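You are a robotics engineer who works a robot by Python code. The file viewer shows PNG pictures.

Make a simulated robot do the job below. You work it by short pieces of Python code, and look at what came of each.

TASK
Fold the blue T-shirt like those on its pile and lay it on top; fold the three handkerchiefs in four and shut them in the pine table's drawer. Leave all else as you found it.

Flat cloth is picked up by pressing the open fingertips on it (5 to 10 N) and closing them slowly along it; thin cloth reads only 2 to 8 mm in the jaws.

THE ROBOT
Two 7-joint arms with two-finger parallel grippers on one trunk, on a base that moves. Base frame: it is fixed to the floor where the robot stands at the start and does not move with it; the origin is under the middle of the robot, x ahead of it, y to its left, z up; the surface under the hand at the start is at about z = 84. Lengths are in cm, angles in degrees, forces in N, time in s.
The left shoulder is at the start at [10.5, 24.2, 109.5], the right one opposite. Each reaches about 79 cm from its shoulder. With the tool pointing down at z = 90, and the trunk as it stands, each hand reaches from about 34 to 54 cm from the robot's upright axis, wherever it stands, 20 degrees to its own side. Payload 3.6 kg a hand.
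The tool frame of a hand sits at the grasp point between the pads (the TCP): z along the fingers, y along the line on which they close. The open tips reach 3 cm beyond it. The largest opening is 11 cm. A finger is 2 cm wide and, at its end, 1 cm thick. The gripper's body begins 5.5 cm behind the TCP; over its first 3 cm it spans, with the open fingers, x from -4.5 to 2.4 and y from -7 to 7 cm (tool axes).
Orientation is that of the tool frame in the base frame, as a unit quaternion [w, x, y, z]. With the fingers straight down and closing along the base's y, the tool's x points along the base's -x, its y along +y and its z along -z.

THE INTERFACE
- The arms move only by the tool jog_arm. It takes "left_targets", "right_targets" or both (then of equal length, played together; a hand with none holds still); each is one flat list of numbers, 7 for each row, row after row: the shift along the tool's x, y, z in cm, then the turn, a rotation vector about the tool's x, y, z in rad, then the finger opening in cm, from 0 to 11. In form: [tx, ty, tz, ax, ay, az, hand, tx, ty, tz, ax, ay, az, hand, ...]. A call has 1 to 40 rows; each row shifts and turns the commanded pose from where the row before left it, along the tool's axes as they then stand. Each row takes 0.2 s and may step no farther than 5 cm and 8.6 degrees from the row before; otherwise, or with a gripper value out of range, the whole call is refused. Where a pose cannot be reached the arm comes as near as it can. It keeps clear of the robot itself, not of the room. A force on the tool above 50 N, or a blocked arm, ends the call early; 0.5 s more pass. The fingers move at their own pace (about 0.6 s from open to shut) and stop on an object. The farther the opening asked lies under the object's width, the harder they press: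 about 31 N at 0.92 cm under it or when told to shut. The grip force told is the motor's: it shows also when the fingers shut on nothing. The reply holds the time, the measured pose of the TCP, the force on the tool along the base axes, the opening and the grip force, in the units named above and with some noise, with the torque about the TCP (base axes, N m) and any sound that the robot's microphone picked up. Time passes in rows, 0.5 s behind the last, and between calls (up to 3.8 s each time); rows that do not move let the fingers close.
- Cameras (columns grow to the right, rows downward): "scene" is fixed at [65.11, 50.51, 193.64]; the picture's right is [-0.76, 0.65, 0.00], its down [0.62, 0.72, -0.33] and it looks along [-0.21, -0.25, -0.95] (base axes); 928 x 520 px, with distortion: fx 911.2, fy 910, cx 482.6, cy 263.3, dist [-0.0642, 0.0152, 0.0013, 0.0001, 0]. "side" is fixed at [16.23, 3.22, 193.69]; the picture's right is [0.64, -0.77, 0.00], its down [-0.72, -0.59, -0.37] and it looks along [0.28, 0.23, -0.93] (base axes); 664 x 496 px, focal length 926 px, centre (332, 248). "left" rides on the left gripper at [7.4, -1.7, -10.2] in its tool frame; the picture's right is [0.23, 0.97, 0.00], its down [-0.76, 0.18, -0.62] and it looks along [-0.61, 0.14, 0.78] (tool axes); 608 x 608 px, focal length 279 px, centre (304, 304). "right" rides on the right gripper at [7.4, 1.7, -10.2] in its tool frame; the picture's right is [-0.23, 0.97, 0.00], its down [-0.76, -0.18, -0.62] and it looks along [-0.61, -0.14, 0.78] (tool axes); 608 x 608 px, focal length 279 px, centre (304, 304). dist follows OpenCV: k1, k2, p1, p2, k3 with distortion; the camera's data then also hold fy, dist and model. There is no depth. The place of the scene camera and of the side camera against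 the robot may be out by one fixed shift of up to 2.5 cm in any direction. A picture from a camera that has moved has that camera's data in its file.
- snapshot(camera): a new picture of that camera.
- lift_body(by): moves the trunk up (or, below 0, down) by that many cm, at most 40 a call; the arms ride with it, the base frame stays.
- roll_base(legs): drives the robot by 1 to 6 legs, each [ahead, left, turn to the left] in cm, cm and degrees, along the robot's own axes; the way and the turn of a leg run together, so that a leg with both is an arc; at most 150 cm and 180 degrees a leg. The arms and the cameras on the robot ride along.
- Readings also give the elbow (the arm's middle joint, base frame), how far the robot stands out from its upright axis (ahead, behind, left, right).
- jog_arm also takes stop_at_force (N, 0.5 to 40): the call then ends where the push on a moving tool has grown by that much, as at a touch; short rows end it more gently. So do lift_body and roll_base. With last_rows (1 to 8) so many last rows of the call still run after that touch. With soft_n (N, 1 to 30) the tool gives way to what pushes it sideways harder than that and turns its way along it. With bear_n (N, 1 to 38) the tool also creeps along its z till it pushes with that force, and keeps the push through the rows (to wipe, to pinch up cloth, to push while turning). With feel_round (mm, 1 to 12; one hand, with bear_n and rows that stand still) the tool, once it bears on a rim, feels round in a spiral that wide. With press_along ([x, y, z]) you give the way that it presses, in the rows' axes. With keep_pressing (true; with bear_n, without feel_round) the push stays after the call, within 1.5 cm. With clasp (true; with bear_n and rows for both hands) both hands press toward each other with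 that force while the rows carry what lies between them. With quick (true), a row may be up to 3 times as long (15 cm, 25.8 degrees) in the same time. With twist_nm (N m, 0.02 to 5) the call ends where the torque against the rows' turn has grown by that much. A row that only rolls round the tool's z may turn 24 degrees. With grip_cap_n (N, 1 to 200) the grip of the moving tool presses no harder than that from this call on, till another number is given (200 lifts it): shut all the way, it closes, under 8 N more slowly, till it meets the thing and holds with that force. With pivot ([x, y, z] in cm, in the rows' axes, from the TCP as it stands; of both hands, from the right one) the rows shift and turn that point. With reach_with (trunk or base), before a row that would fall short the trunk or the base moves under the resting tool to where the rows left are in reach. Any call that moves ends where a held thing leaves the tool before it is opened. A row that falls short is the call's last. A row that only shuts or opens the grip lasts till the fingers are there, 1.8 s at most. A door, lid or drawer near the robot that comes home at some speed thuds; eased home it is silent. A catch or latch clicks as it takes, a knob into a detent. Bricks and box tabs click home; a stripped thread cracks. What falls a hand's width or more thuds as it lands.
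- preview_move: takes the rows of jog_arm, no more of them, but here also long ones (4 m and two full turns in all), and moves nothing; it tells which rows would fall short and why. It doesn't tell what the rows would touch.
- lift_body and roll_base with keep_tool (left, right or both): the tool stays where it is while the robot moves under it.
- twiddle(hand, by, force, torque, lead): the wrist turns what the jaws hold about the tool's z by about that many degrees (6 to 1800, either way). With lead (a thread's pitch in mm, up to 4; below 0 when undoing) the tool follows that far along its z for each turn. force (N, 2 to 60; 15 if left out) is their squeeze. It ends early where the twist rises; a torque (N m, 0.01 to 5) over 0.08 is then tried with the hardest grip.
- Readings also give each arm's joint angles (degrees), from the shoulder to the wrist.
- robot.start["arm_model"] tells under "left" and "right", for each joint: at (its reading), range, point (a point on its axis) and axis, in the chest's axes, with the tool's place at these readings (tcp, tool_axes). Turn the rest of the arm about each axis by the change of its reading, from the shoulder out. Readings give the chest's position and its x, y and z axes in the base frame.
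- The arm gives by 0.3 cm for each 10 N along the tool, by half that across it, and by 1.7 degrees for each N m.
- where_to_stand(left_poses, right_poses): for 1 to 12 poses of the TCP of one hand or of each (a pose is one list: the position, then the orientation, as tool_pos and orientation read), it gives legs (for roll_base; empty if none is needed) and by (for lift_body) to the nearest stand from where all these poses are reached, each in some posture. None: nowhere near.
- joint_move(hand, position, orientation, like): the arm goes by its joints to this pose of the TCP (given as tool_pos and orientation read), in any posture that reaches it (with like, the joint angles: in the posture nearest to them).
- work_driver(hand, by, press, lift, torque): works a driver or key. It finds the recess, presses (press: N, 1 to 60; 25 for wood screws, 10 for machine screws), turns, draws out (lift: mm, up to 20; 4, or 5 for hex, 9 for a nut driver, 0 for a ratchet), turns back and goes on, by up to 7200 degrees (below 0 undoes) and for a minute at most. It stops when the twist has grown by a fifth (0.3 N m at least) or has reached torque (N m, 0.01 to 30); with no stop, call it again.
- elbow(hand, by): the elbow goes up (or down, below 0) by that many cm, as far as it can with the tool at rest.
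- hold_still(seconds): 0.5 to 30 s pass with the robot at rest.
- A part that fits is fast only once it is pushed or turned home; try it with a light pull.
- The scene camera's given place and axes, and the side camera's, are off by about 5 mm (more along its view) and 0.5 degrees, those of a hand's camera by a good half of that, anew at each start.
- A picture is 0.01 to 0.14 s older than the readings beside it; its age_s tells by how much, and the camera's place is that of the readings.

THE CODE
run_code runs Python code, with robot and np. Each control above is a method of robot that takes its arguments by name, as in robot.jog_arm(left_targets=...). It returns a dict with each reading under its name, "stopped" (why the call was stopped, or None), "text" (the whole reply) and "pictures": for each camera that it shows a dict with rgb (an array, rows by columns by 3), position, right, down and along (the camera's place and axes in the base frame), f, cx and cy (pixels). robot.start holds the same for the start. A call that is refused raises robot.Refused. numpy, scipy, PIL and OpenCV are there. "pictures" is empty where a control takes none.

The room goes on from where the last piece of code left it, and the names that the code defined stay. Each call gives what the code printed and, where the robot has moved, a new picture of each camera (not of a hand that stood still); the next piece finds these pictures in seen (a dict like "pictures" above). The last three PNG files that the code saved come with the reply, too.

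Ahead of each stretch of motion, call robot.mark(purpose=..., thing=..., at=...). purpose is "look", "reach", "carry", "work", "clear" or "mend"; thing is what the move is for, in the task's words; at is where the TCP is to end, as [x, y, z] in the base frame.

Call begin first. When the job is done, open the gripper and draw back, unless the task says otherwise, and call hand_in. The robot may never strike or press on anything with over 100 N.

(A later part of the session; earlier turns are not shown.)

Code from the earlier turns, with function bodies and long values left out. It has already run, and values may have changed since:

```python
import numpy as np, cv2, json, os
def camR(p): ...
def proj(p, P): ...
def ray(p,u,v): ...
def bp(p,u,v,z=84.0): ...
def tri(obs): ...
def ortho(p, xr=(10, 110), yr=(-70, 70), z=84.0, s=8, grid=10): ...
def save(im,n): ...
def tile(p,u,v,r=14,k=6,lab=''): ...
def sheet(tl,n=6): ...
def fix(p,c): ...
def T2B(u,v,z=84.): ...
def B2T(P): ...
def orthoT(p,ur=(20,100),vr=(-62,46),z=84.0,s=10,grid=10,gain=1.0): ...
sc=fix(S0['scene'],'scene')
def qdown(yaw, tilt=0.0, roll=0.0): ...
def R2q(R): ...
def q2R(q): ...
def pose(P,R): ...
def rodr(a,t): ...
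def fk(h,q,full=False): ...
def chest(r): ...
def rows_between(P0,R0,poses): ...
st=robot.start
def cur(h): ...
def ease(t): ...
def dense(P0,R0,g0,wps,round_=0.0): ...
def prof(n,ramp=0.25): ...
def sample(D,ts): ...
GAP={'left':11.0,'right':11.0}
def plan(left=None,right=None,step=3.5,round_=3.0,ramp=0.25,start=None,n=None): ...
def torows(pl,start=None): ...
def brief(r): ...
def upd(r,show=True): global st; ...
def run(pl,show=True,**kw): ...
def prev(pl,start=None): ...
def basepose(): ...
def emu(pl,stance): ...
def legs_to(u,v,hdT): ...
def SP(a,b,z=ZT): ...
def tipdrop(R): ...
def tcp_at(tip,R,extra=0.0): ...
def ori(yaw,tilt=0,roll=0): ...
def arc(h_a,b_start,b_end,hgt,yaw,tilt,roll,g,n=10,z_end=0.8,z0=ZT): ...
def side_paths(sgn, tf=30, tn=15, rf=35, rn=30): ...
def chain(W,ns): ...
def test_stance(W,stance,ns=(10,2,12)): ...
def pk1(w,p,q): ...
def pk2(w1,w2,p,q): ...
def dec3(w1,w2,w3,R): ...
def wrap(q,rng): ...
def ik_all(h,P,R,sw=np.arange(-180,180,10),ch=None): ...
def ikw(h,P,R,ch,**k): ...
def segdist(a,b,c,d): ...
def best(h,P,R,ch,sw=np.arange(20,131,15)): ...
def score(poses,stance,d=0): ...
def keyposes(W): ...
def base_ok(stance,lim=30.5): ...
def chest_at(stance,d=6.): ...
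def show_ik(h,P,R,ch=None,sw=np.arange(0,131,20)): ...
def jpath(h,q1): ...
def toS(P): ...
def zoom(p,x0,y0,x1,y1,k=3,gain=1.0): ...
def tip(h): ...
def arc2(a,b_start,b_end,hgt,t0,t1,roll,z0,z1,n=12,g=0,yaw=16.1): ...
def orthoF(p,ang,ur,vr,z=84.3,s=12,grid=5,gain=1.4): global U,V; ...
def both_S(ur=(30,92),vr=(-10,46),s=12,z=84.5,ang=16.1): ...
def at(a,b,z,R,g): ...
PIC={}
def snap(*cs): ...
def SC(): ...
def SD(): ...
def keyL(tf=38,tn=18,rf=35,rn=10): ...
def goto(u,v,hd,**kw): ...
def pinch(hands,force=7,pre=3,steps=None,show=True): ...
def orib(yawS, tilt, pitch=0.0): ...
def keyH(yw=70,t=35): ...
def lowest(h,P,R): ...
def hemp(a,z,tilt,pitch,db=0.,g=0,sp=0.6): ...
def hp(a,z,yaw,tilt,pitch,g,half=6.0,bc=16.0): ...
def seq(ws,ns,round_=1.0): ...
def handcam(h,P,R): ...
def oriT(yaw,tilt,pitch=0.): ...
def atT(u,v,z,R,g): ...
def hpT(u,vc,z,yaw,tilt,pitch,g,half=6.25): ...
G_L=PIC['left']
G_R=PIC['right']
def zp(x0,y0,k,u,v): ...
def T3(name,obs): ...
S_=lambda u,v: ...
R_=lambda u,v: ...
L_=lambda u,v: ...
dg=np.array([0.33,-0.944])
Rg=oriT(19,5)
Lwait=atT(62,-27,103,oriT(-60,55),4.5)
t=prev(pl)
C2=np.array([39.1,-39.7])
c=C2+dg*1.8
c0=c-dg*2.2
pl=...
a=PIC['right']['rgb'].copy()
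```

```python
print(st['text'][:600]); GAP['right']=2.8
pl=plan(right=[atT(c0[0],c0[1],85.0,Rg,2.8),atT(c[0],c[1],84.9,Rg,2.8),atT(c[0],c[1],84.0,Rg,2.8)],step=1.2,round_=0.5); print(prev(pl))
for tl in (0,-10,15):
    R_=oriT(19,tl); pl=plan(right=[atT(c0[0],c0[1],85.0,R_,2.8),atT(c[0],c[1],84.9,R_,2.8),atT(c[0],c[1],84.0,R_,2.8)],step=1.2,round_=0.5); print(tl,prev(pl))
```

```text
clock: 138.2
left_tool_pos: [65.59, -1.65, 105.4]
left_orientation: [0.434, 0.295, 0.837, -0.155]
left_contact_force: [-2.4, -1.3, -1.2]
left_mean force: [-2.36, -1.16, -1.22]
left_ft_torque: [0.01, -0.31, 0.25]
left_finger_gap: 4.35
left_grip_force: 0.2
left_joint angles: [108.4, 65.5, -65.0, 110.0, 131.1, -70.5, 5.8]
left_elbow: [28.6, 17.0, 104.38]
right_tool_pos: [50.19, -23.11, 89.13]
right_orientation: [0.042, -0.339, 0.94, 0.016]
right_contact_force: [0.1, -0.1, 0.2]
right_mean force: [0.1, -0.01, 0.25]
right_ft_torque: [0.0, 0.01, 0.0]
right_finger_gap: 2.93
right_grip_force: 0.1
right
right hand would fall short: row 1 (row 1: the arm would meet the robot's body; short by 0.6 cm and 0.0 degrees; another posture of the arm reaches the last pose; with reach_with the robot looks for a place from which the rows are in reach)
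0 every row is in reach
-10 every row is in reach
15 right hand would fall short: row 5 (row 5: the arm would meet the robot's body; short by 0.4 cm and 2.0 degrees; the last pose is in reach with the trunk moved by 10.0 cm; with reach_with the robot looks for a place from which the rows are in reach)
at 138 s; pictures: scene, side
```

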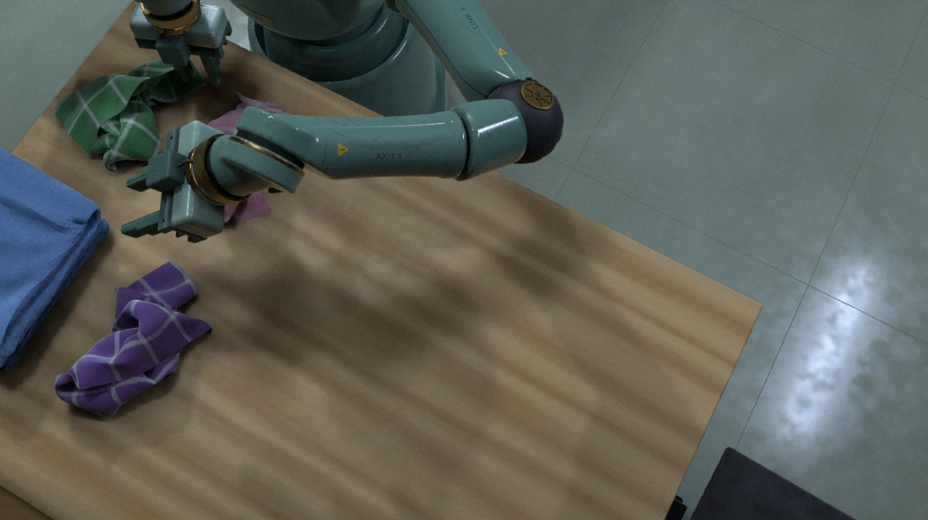

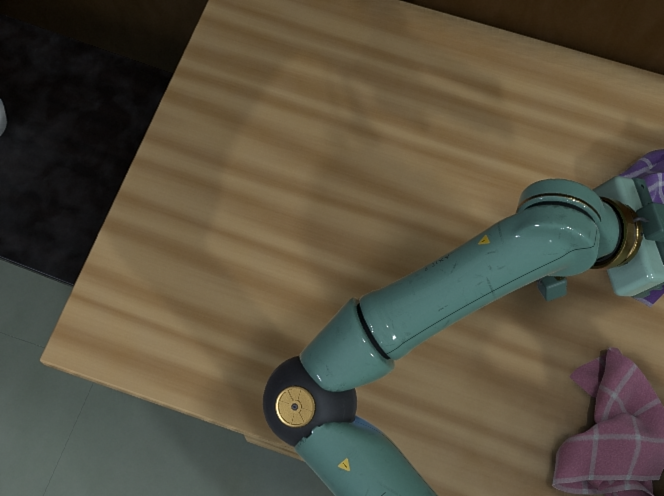

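```python
class Short(Exception): pass
def go(pl,show=True,tol=0.8,**kw):
    t=prev(pl)
    if not t.startswith('every'): print('PREVIEW:',t); raise Short('not run')
    r=run(pl,show=show,**kw)
    if not r['stopped']:
        for h in pl:
            e=np.linalg.norm(cur(h)[0]-pl[h][-1][0])
            if e>tol: print(h,'short by',round(e,2),r['text'][-500:]); raise Short('fell short')
    return r
Rg=oriT(19,-10)
robot.mark(purpose='reach',thing='green handkerchief, corner',at=[float(x) for x in T2B(c[0],c[1],87)])
go(plan(right=[atT(c0[0],c0[1],85.0,Rg,2.8),atT(c[0],c[1],84.9,Rg,2.8),atT(c[0],c[1],84.4,Rg,2.8)],step=1.2,round_=0.5),stop_at_force=5); snap('right'); a=PIC['right']['rgb'].copy()
pinch(['right'],7); print(B2T(tip('right'))); snap('right')
def jaws(*ims,g=2.2): save(np.hstack([np.clip(cv2.resize(x[160:350,195:415],None,fx=3,fy=3,interpolation=cv2.INTER_CUBIC)*g,0,255).astype(np.uint8) for x in ims]),'o1.png')
jaws(a,PIC['right']['rgb'])
```

```text
stopped=None t=141.0
 l T[ 60.73 -24.83 105.41] F[-2.4, -1.1, -1.2] gap 4.35 grip 0.0 elbT [ 33.   6. 104.] q [108, 66, -65, 110, 131, -70, 6]
 r T[ 40.2  -41.22  87.55] F[-0.4, 0.3, -0.2] gap 2.93 grip 0.1 elbT [ 48. -69. 108.] q [117, 3, -92, 109, 141, -105, 119]
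stopped=None t=148.0
 l T[ 60.76 -24.81 105.43] F[-2.3, -1.3, -1.4] gap 4.35 grip 0.1 elbT [ 33.   6. 104.] q [108, 66, -65, 110, 131, -71, 6]
 r T[ 40.22 -41.23  87.08] F[0.0, 0.4, 6.3] gap 0.18 grip 21.6 elbT [ 48. -69. 108.] q [117, 3, -92, 109, 140, -105, 118]
[ 39.72743204 -41.4137884   83.98249299]
at 148 s; pictures: scene, right, side, o1.png
```

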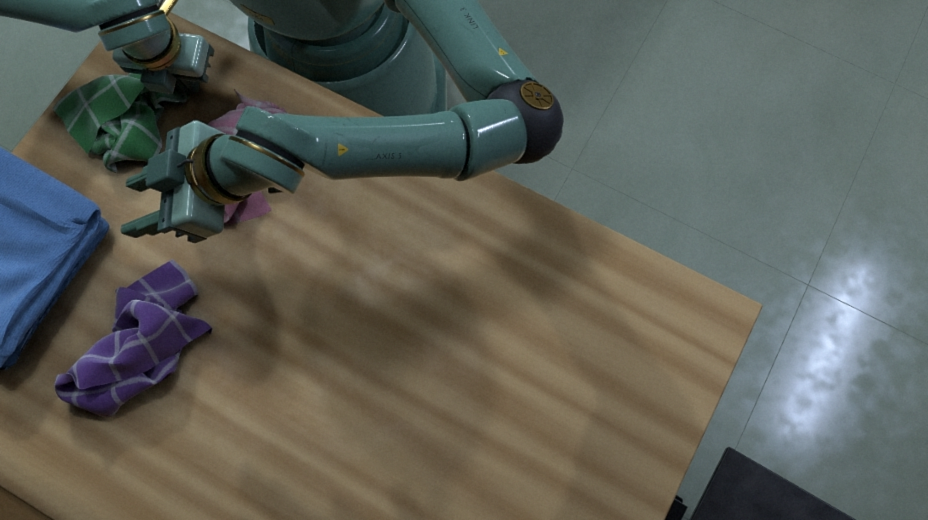

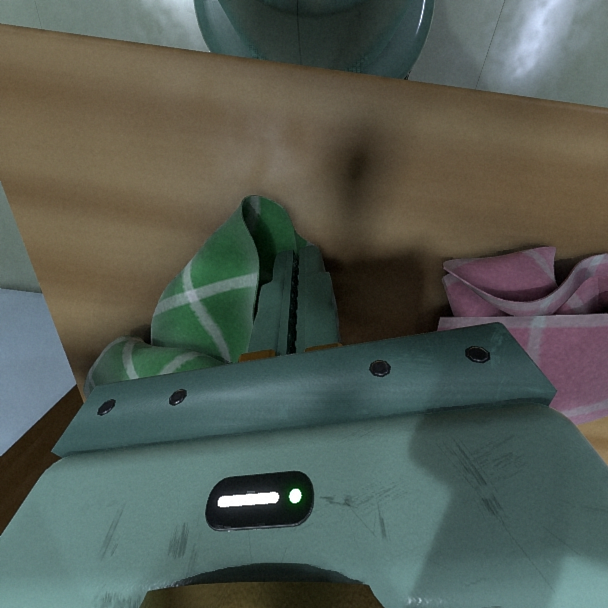

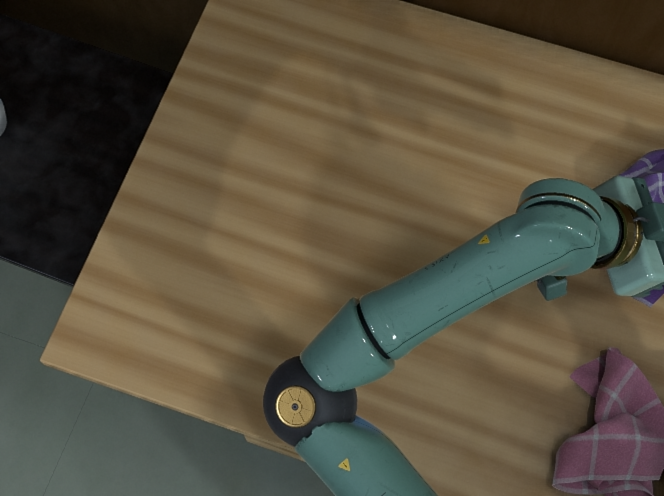

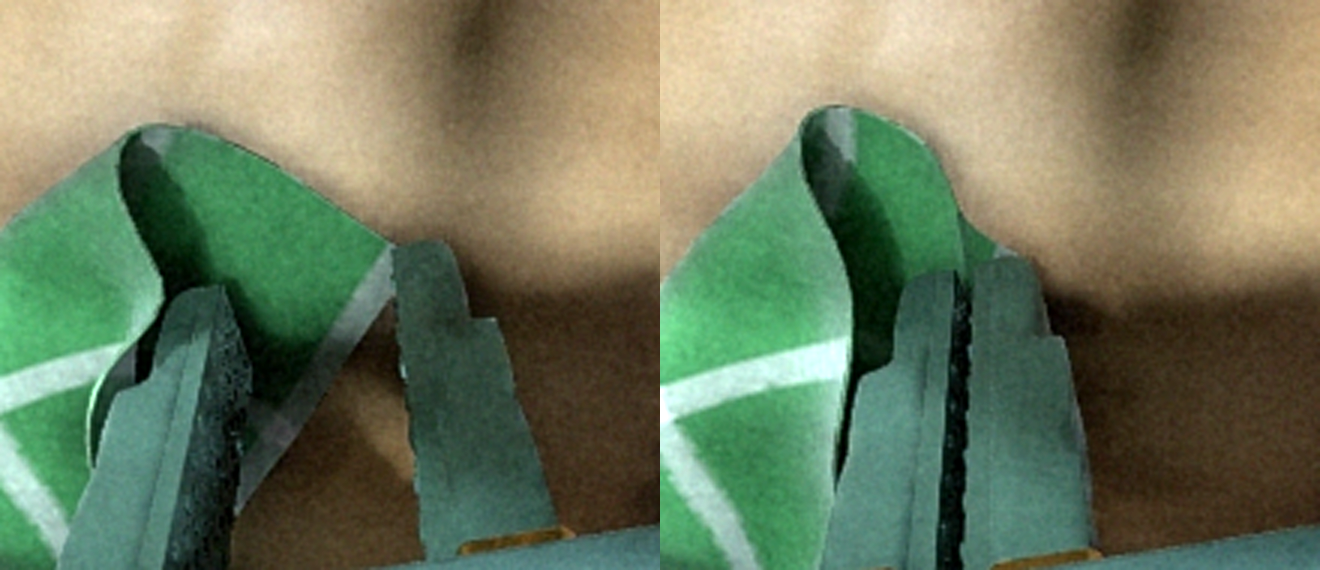

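```python
robot.mark(purpose='carry',thing='green handkerchief',at=[float(x) for x in T2B(50,12,130)])
go(plan(right=[atT(41.5,-42.5,92,oriT(22,-8),0),atT(47,-47,104,oriT(45,10),0),atT(52,-49,121,oriT(78,35),0)],step=3,round_=4))
r=upd(robot.lift_body(by=10)); snap('scene','left','right')
```

```text
stopped=None t=151.7
 l T[ 60.75 -24.83 105.47] F[-2.3, -1.3, -1.2] gap 4.35 grip 0.0 elbT [ 33.   6. 104.] q [109, 66, -65, 110, 131, -71, 6]
 r T[ 51.64 -50.92 123.6 ] F[-0.6, -0.4, 0.7] gap 0.18 grip 21.6 elbT [ 44. -78. 116.] q [130, 19, -45, 82, 161, -136, 54]
stopped=None t=153.8
 l T[ 60.85 -24.82 115.2 ] F[-2.2, -1.2, -1.1] gap 4.35 grip 0.0 elbT [ 33.   3. 111.] q [89, 55, -48, 100, 127, -82, 8]
 r T[ 51.85 -50.85 133.44] F[0.0, -0.6, 0.8] gap 0.18 grip 21.4 elbT [ 38. -79. 129.] q [130, 22, -63, 73, 159, -120, 32]
at 155 s; pictures: scene, right, left, side
```

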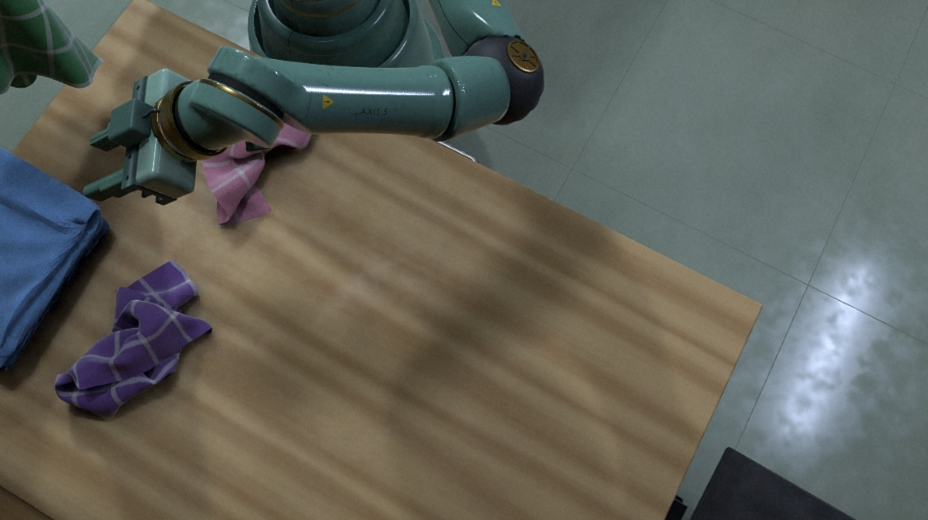

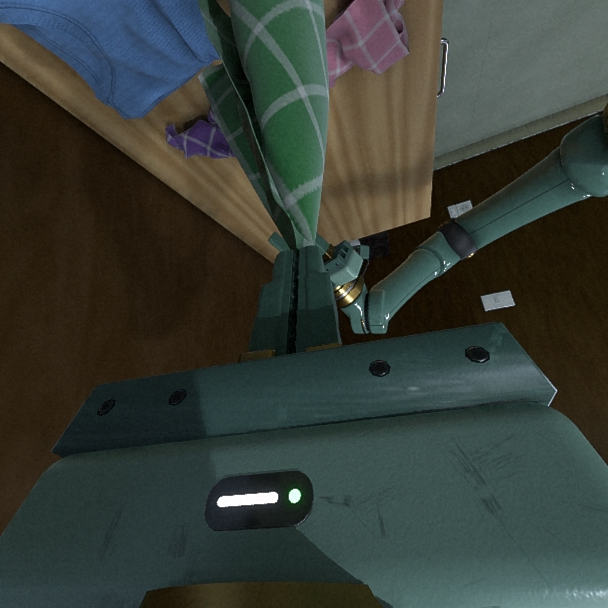

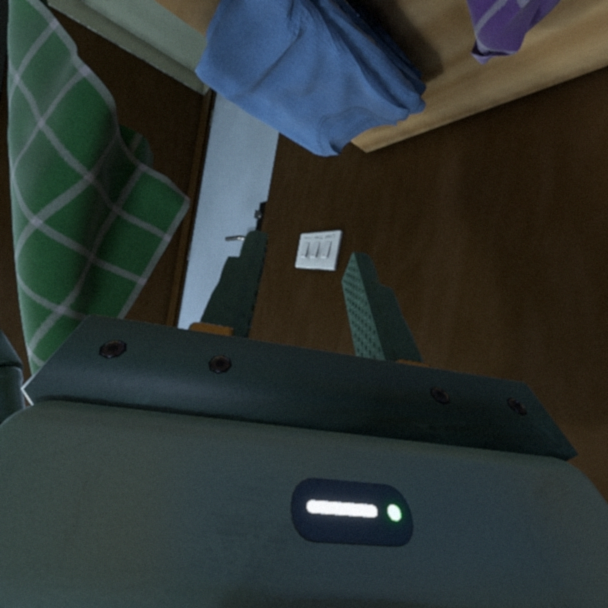

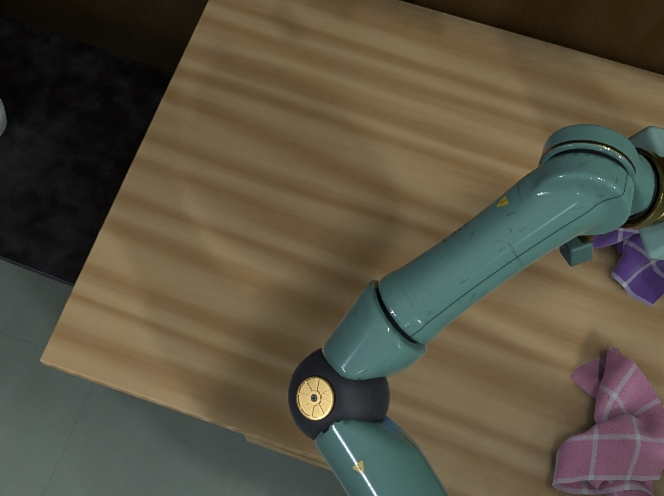

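```python
goto(-6,21,0); print(brief(st)); upd(robot.hold_still(seconds=0.5),False); snap('scene','side','left','right')
```

```text
base [-6.  20.5  0. ] -0.2 None
stopped=None t=161.9
 l T[ 50.5  41.7 115.4] F[-2.3, -1.3, -1.4] gap 4.35 grip 0.1 elbT [ 22.  69. 111.] q [89, 55, -48, 100, 127, -82, 8]
 r T[ 41.57  15.53 133.56] F[-0.1, -0.6, 0.7] gap 0.18 grip 21.6 elbT [ 28. -13. 129.] q [130, 22, -63, 73, 159, -120, 32]
at 164 s; pictures: scene, right, left, side
```

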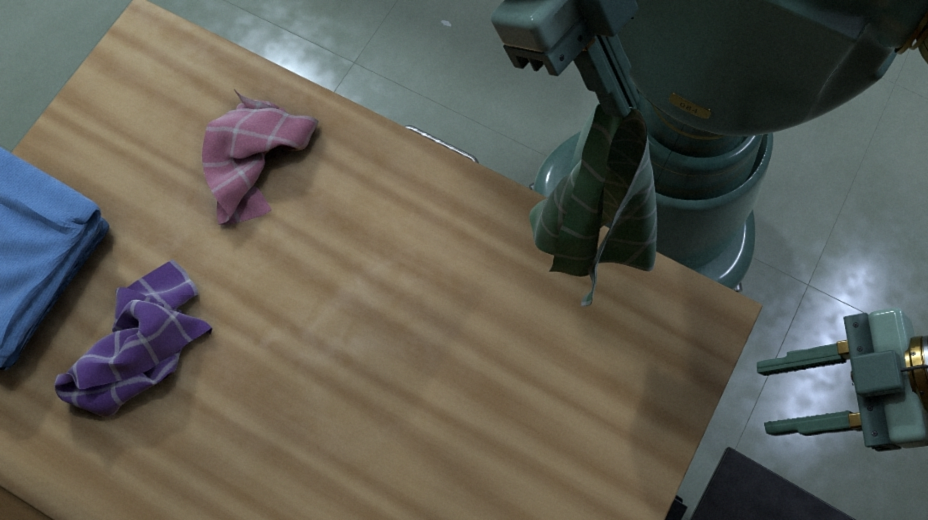

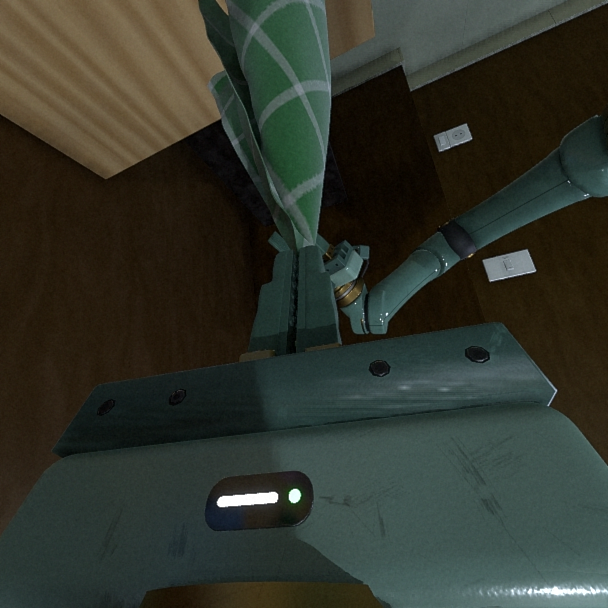

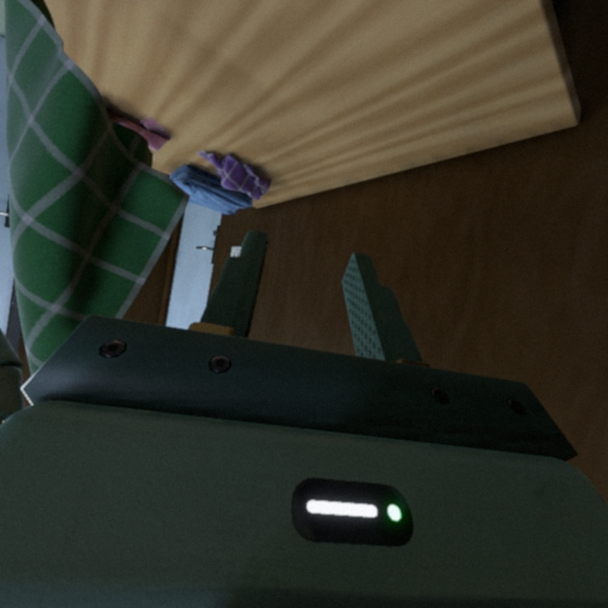

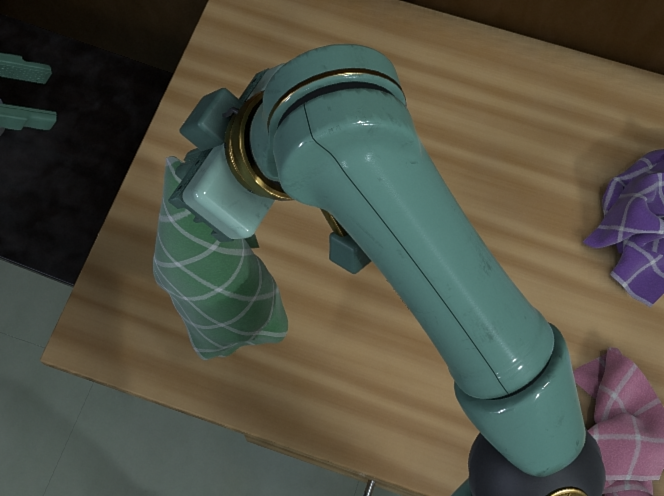

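```python
save(np.hstack([zoom(SC(),510,80,680,320,4,2.6),zoom(PIC['left'],0,60,220,300,4,2.0)]),'o1.png')
save(np.hstack([zoom(SD(),140,130,310,370,4,1.8),zoom(PIC['right'],170,20,390,260,4,2.0)]),'o2.png')
T3('C4',[(SC(),585,305),(PIC['left'],189,200)])
T3('C4 r',[(SC(),585,305),(PIC['left'],189,200),(PIC['right'],209,80)])
T3('C4 s',[(SC(),585,305),(PIC['left'],189,200),(SD(),168,157)])
print(B2T(tip('right')))
```

```text
C4 [ 50.   21.2 108.5] [0.05 0.05]
C4 r [ 50.1  20.7 108.1] [0.5  0.23 0.51]
C4 s [ 50.2  23.9 110.1] [2.62 1.33 2.8 ]
[ 41.91270812  17.30071377 130.65648278]
at 164 s; pictures: o1.png, o2.png
```

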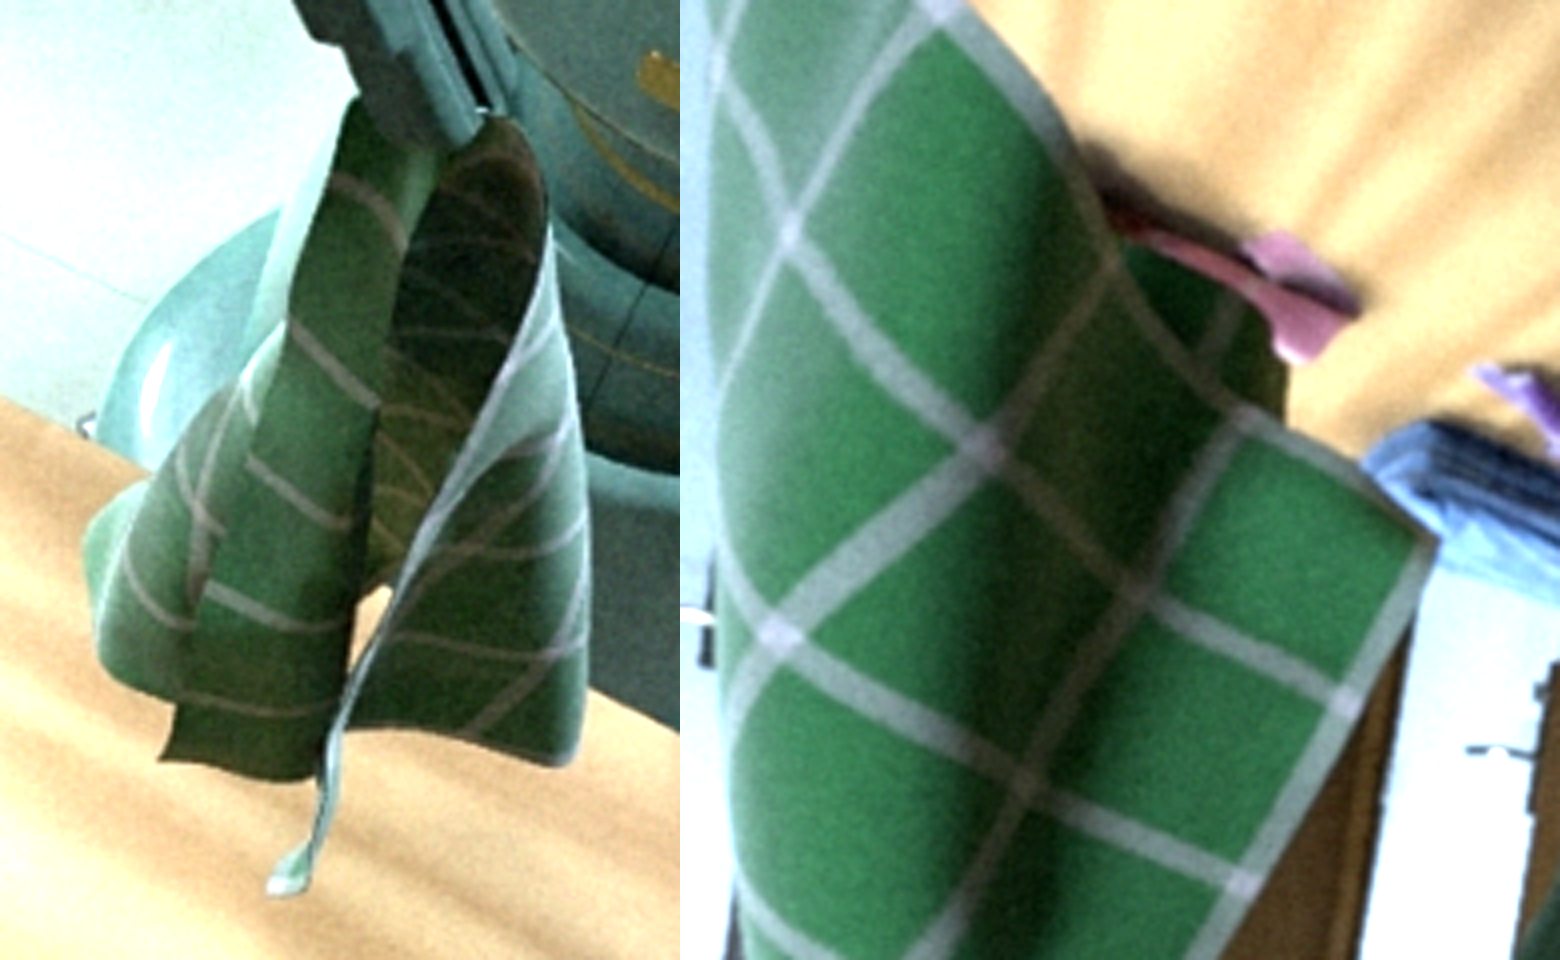

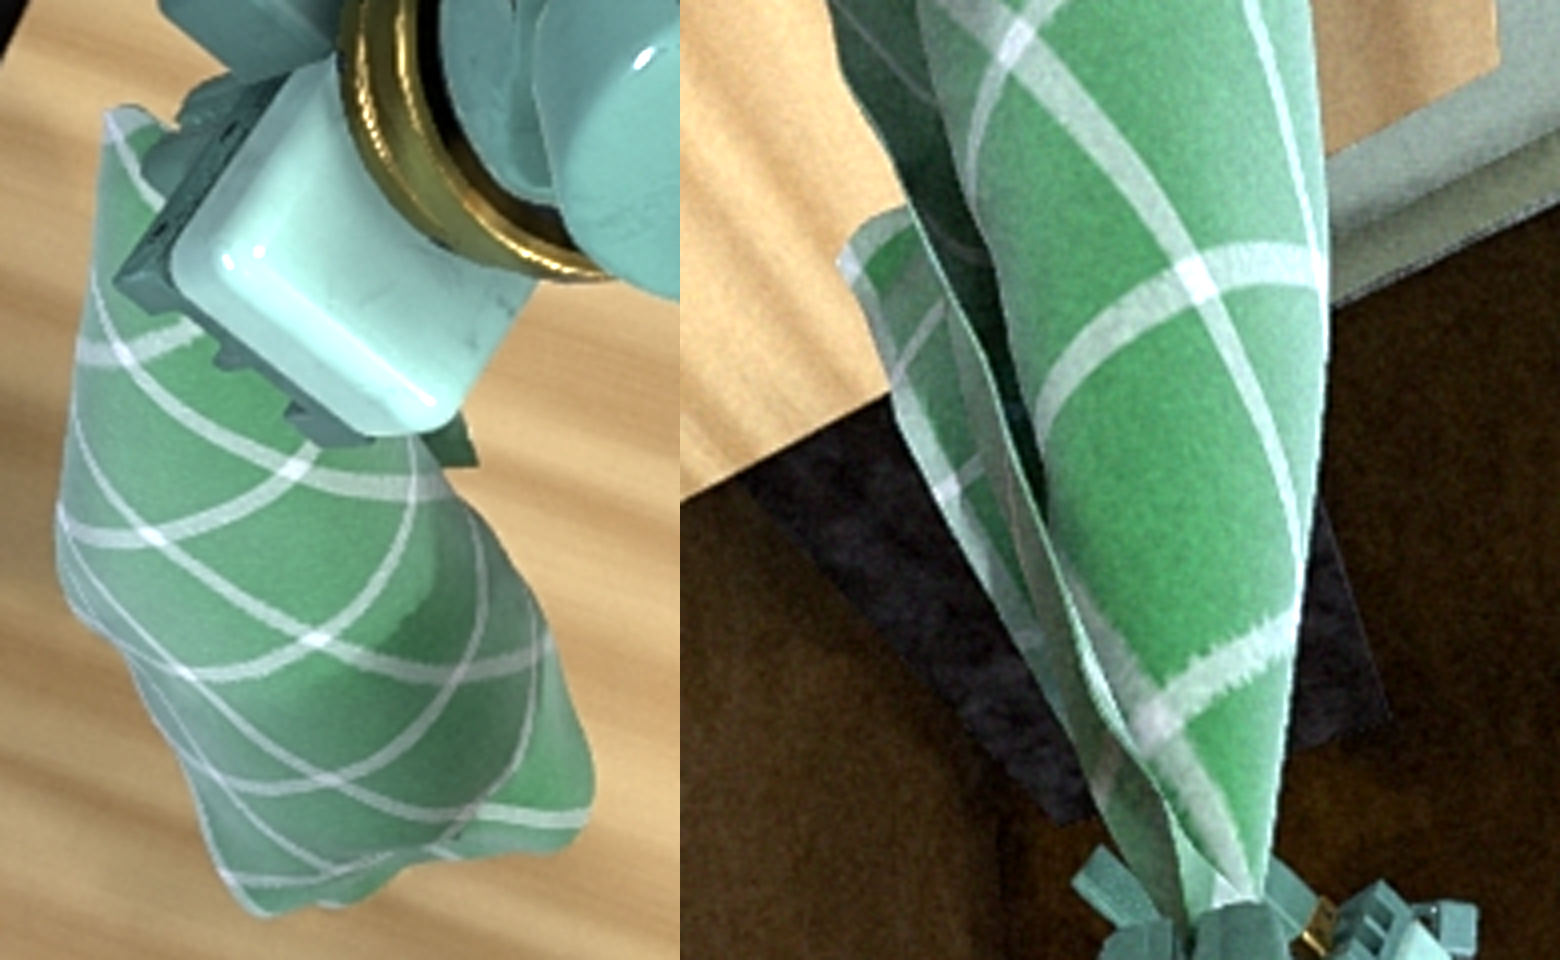

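```python
def tp(u,v,z,R,g): # fingertips' middle at the point
    return (T2B(u,v,z)-3*R[:,2],R,g)
RG=oriT(-112,58)
robot.mark(purpose='reach',thing='green handkerchief, second corner',at=[float(x) for x in T2B(44,21,104)])
pre=T2B(43.7,19,102)-RG[:,2]*6
go(plan(right=[tp(43,10,124,oriT(138,35),0)],left=[tp(50,34,110,oriT(-85,56),4.0),tp(*B2T(pre),RG,4.0)],step=2.0,round_=4))
upd(robot.hold_still(seconds=0.8),False); snap('scene','side','left','right')
```

```text
PREVIEW: right hand would fall short: row 5, 6, 7, 8, 9, 10, 11, 12, 13, 14, 15 (row 5: joint 5 at its end (1 is at the shoulder); short by 0.7 cm and 5.0 degrees; another posture of the arm reaches the last pose; with reach_with the robot looks for a place from which the rows are in reach)
Traceback (most recent call last):
  File "code59", line 7, in <module>
    go(plan(right=[tp(43,10,124,oriT(138,35),0)],left=[tp(50,34,110,oriT(-85,56),4.0),tp(*B2T(pre),RG,4.0)],step=2.0,round_=4))
    ~~^^^^^^^^^^^^^^^^^^^^^^^^^^^^^^^^^^^^^^^^^^^^^^^^^^^^^^^^^^^^^^^^^^^^^^^^^^^^^^^^^^^^^^^^^^^^^^^^^^^^^^^^^^^^^^^^^^^^^^^^^
  File "code55", line 5, in go
    if not t.startswith('every'): print('PREVIEW:',t); raise Short('not run')
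                                                       ^^^^^^^^^^^^^^^^^^^^^^
Short: not run
at 165 s; pictures: scene, side
```

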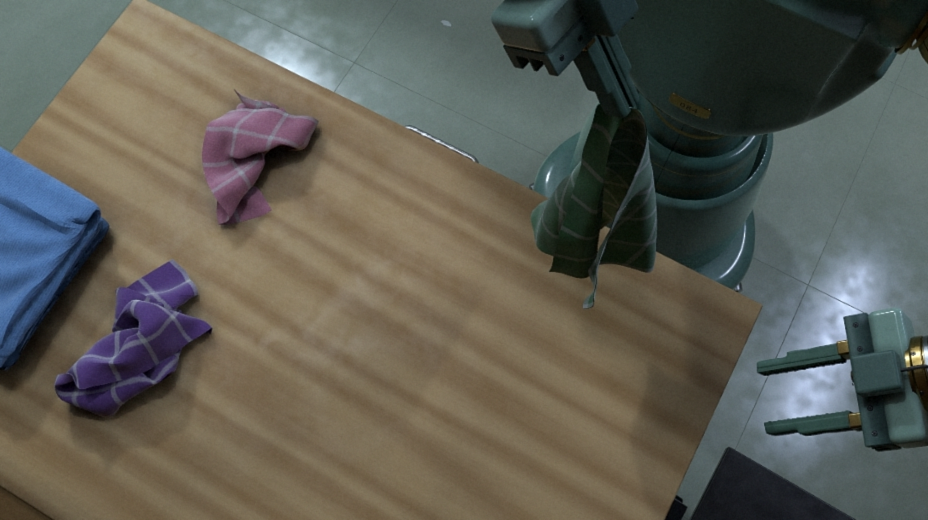

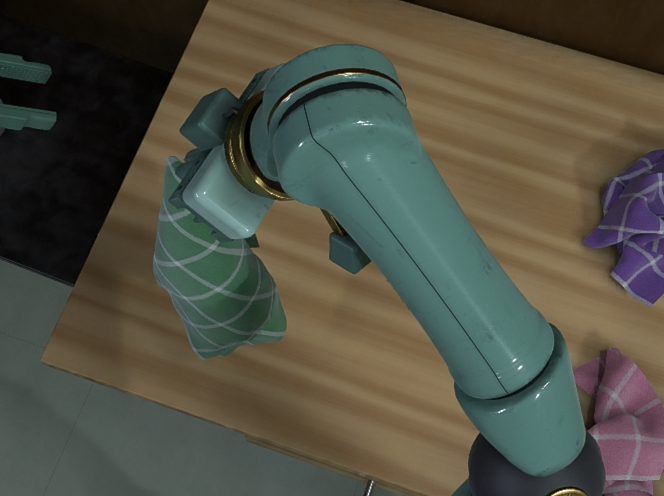

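```python
for tl,pt in ((25,20),(15,20),(15,10),(5,10),(20,30)):
    print(tl,pt,prev(plan(right=[tp(44,10,124,oriT(138,tl,pt),0)],left=[tp(50,34,110,oriT(-85,56),4.0),tp(*B2T(pre),RG,4.0)],step=2.0,round_=4))[:200])
```

```text
25 20 right hand would fall short: row 7, 8, 10, 13, 16 (row 7: joint 5 at its end (1 is at the shoulder); short by 0.6 cm and 5.0 degrees; another posture of the arm reaches the last pose; with reach_with 
15 20 right hand would fall short: row 7, 9, 11, 13 (row 7: joint 5 at its end (1 is at the shoulder); short by 0.5 cm and 5.0 degrees; another posture of the arm reaches the last pose; with reach_with the 
15 10 right hand would fall short: row 6, 7, 8, 9, 10, 11, 12, 14, 15 (row 6: joint 5 at its end (1 is at the shoulder); short by 0.5 cm and 4.0 degrees; another posture of the arm reaches the last pose; wi
5 10 right hand would fall short: row 6, 7, 8, 9, 10, 11, 12, 13, 14, 17 (row 6: joint 5 at its end (1 is at the shoulder); short by 0.3 cm and 3.0 degrees; another posture of the arm reaches the last pose
20 30 every row is in reach
at 165 s; pictures: scene, side
```

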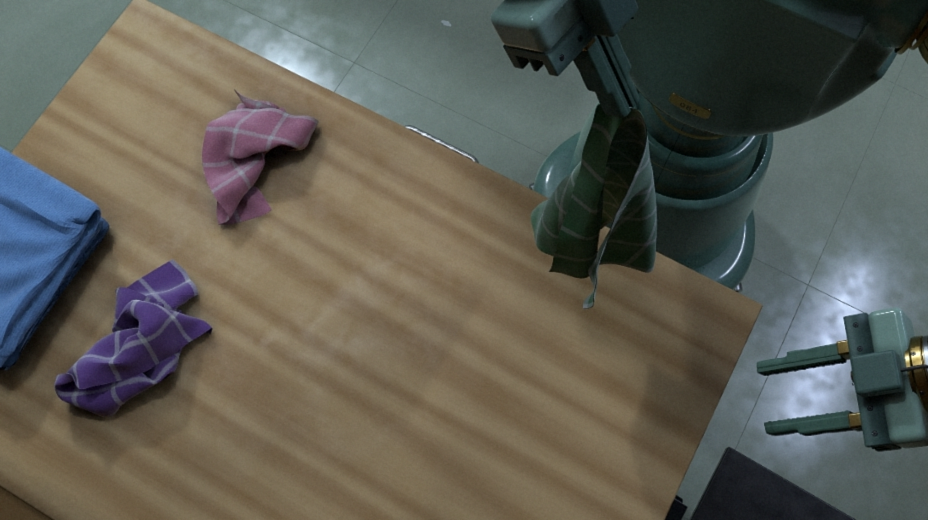

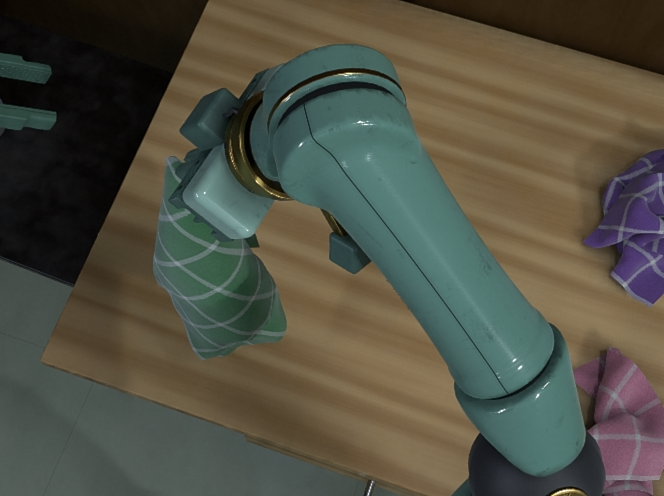

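```python
pre=T2B(45.5,18,102)-RG[:,2]*8
go(plan(right=[tp(45,9,124,oriT(138,20,30),0)],left=[tp(51,35,110,oriT(-85,56),4.0),tp(*B2T(pre),RG,4.0)],step=2.0,round_=4))
upd(robot.hold_still(seconds=0.8),False); snap('scene','side','left','right')
```

```text
stopped=None t=168.8
 l T[ 48.94  26.66 107.76] F[-1.7, -1.4, -0.1] gap 4.05 grip 0.0 elbT [ 32.  56. 108.] q [86, 24, -53, 71, 156, -110, -27]
 r T[ 44.29   8.28 126.87] F[0.4, -0.4, 0.3] gap 0.18 grip 22.2 elbT [ 28. -16. 127.] q [126, 28, -66, 84, 157, -138, -25]
at 172 s; pictures: scene, right, left, side
```

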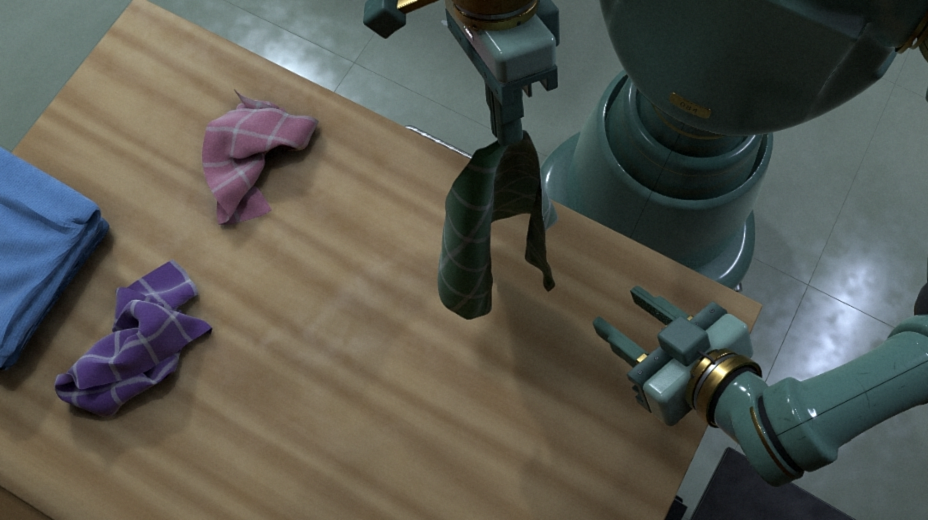

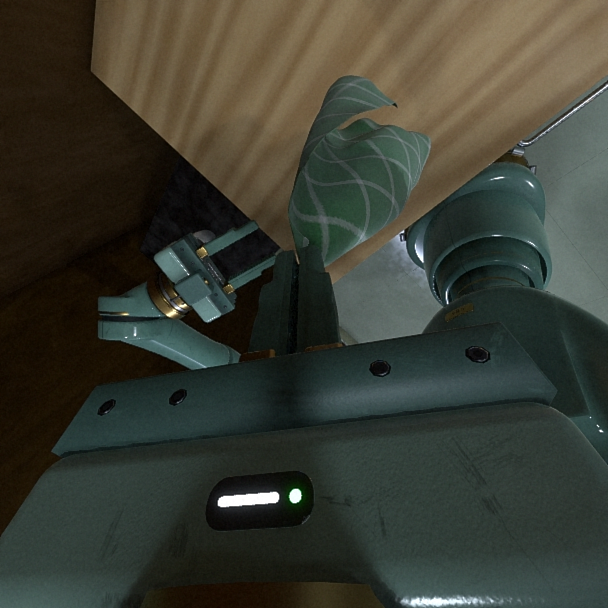

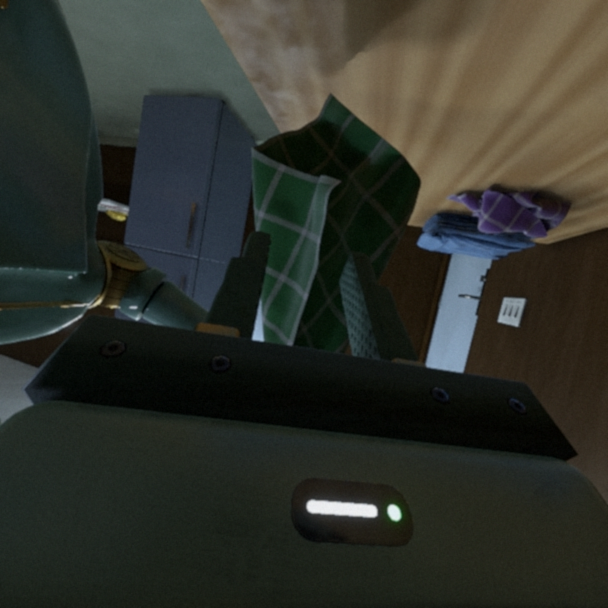

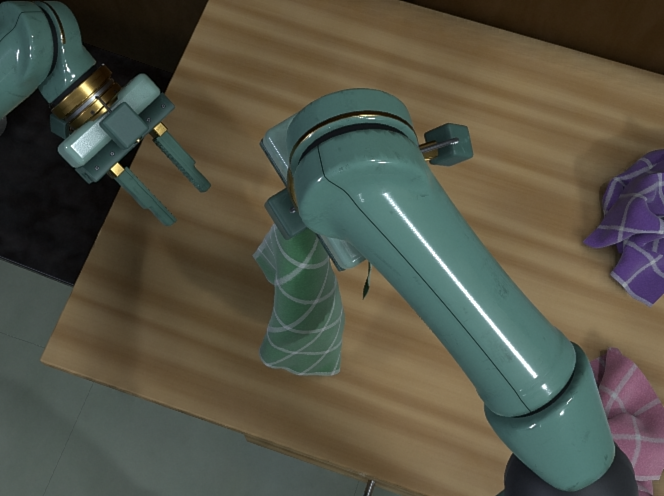

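```python
save(np.hstack([zoom(SC(),490,180,600,320,6,2.8),zoom(PIC['left'],235,130,375,340,4,3.0)]),'o1.png')
save(np.hstack([zoom(SD(),235,205,345,345,6,2.0),zoom(seen['left'],235,130,375,340,4,3.0)]),'o2.png')
T3('C4',[(SC(),549,291),(PIC['left'],339,181),(SD(),253,256)])
T3('C4',[(SC(),549,291),(PIC['left'],339,181)])
```

```text
C4 [47.5 17.  99.3] [0.25 0.02 0.24]
C4 [47.5 16.7 99.2] [0.08 0.08]
at 172 s; pictures: o1.png, o2.png
```

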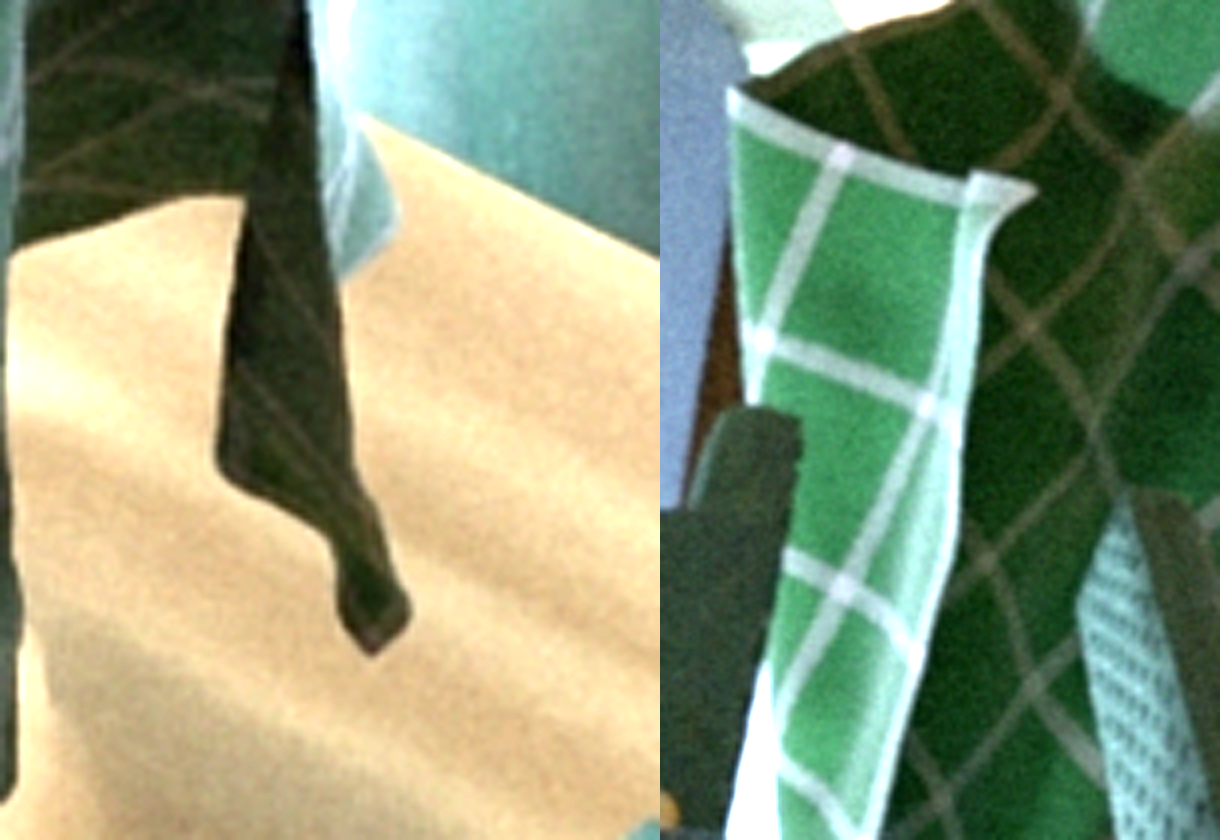

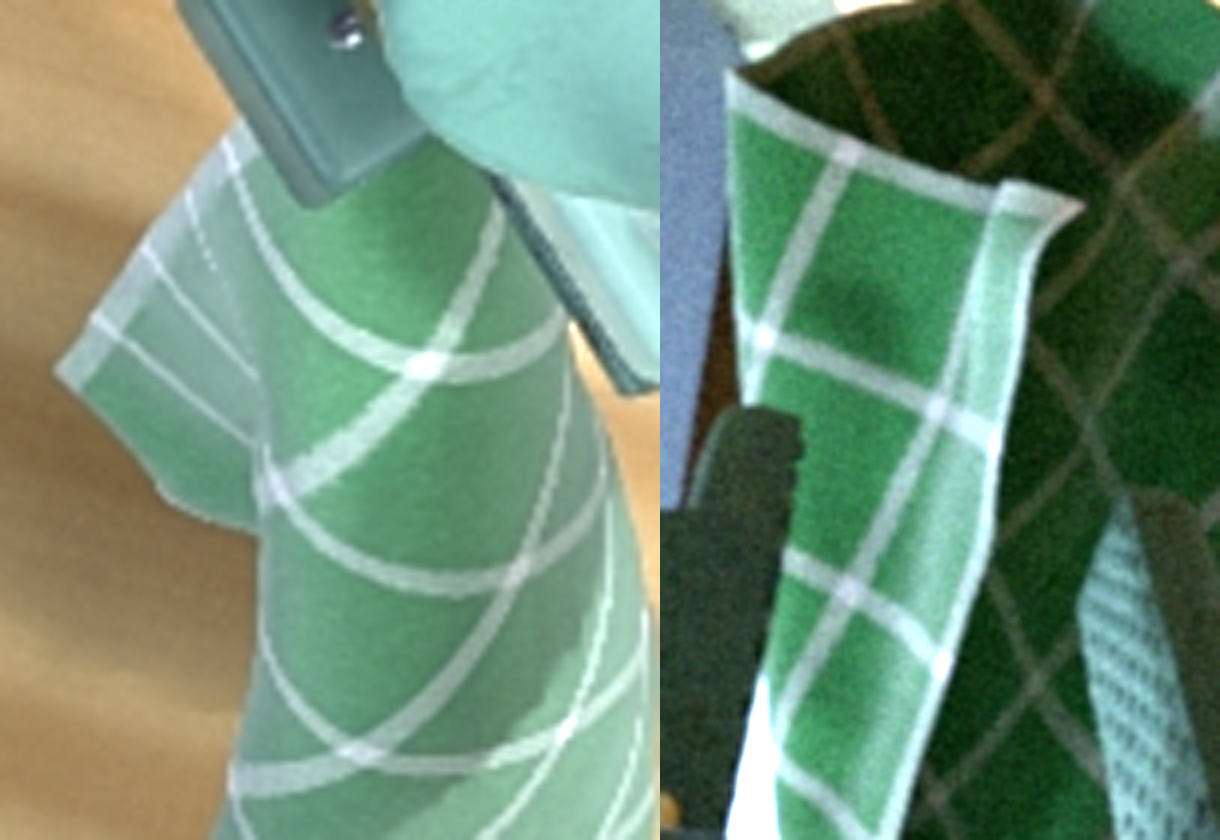

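```python
RG=oriT(-114,72); G=T2B(46.3,14.5,99.9)
go(plan(left=[tp(*B2T(G-RG[:,2]*6),RG,4.5),tp(*B2T(G),RG,4.5)],step=1.6,round_=1.5))
snap('scene','side','left'); save(np.hstack([zoom(SC(),490,220,630,360,5,2.8),zoom(PIC['left'],220,170,395,345,4,3.0)]),'o1.png')
```

```text
stopped=None t=175.1
 l T[ 47.49  17.07 100.81] F[-1.5, -1.3, -0.1] gap 4.35 grip 0.1 elbT [ 31.  48. 100.] q [71, 10, -44, 66, 146, -102, -37]
 r T[ 44.29   8.29 126.87] F[0.1, -0.1, 0.1] gap 0.18 grip 21.1 elbT [ 28. -16. 127.] q [127, 28, -66, 83, 157, -138, -25]
at 175 s; pictures: scene, left, side, o1.png
```

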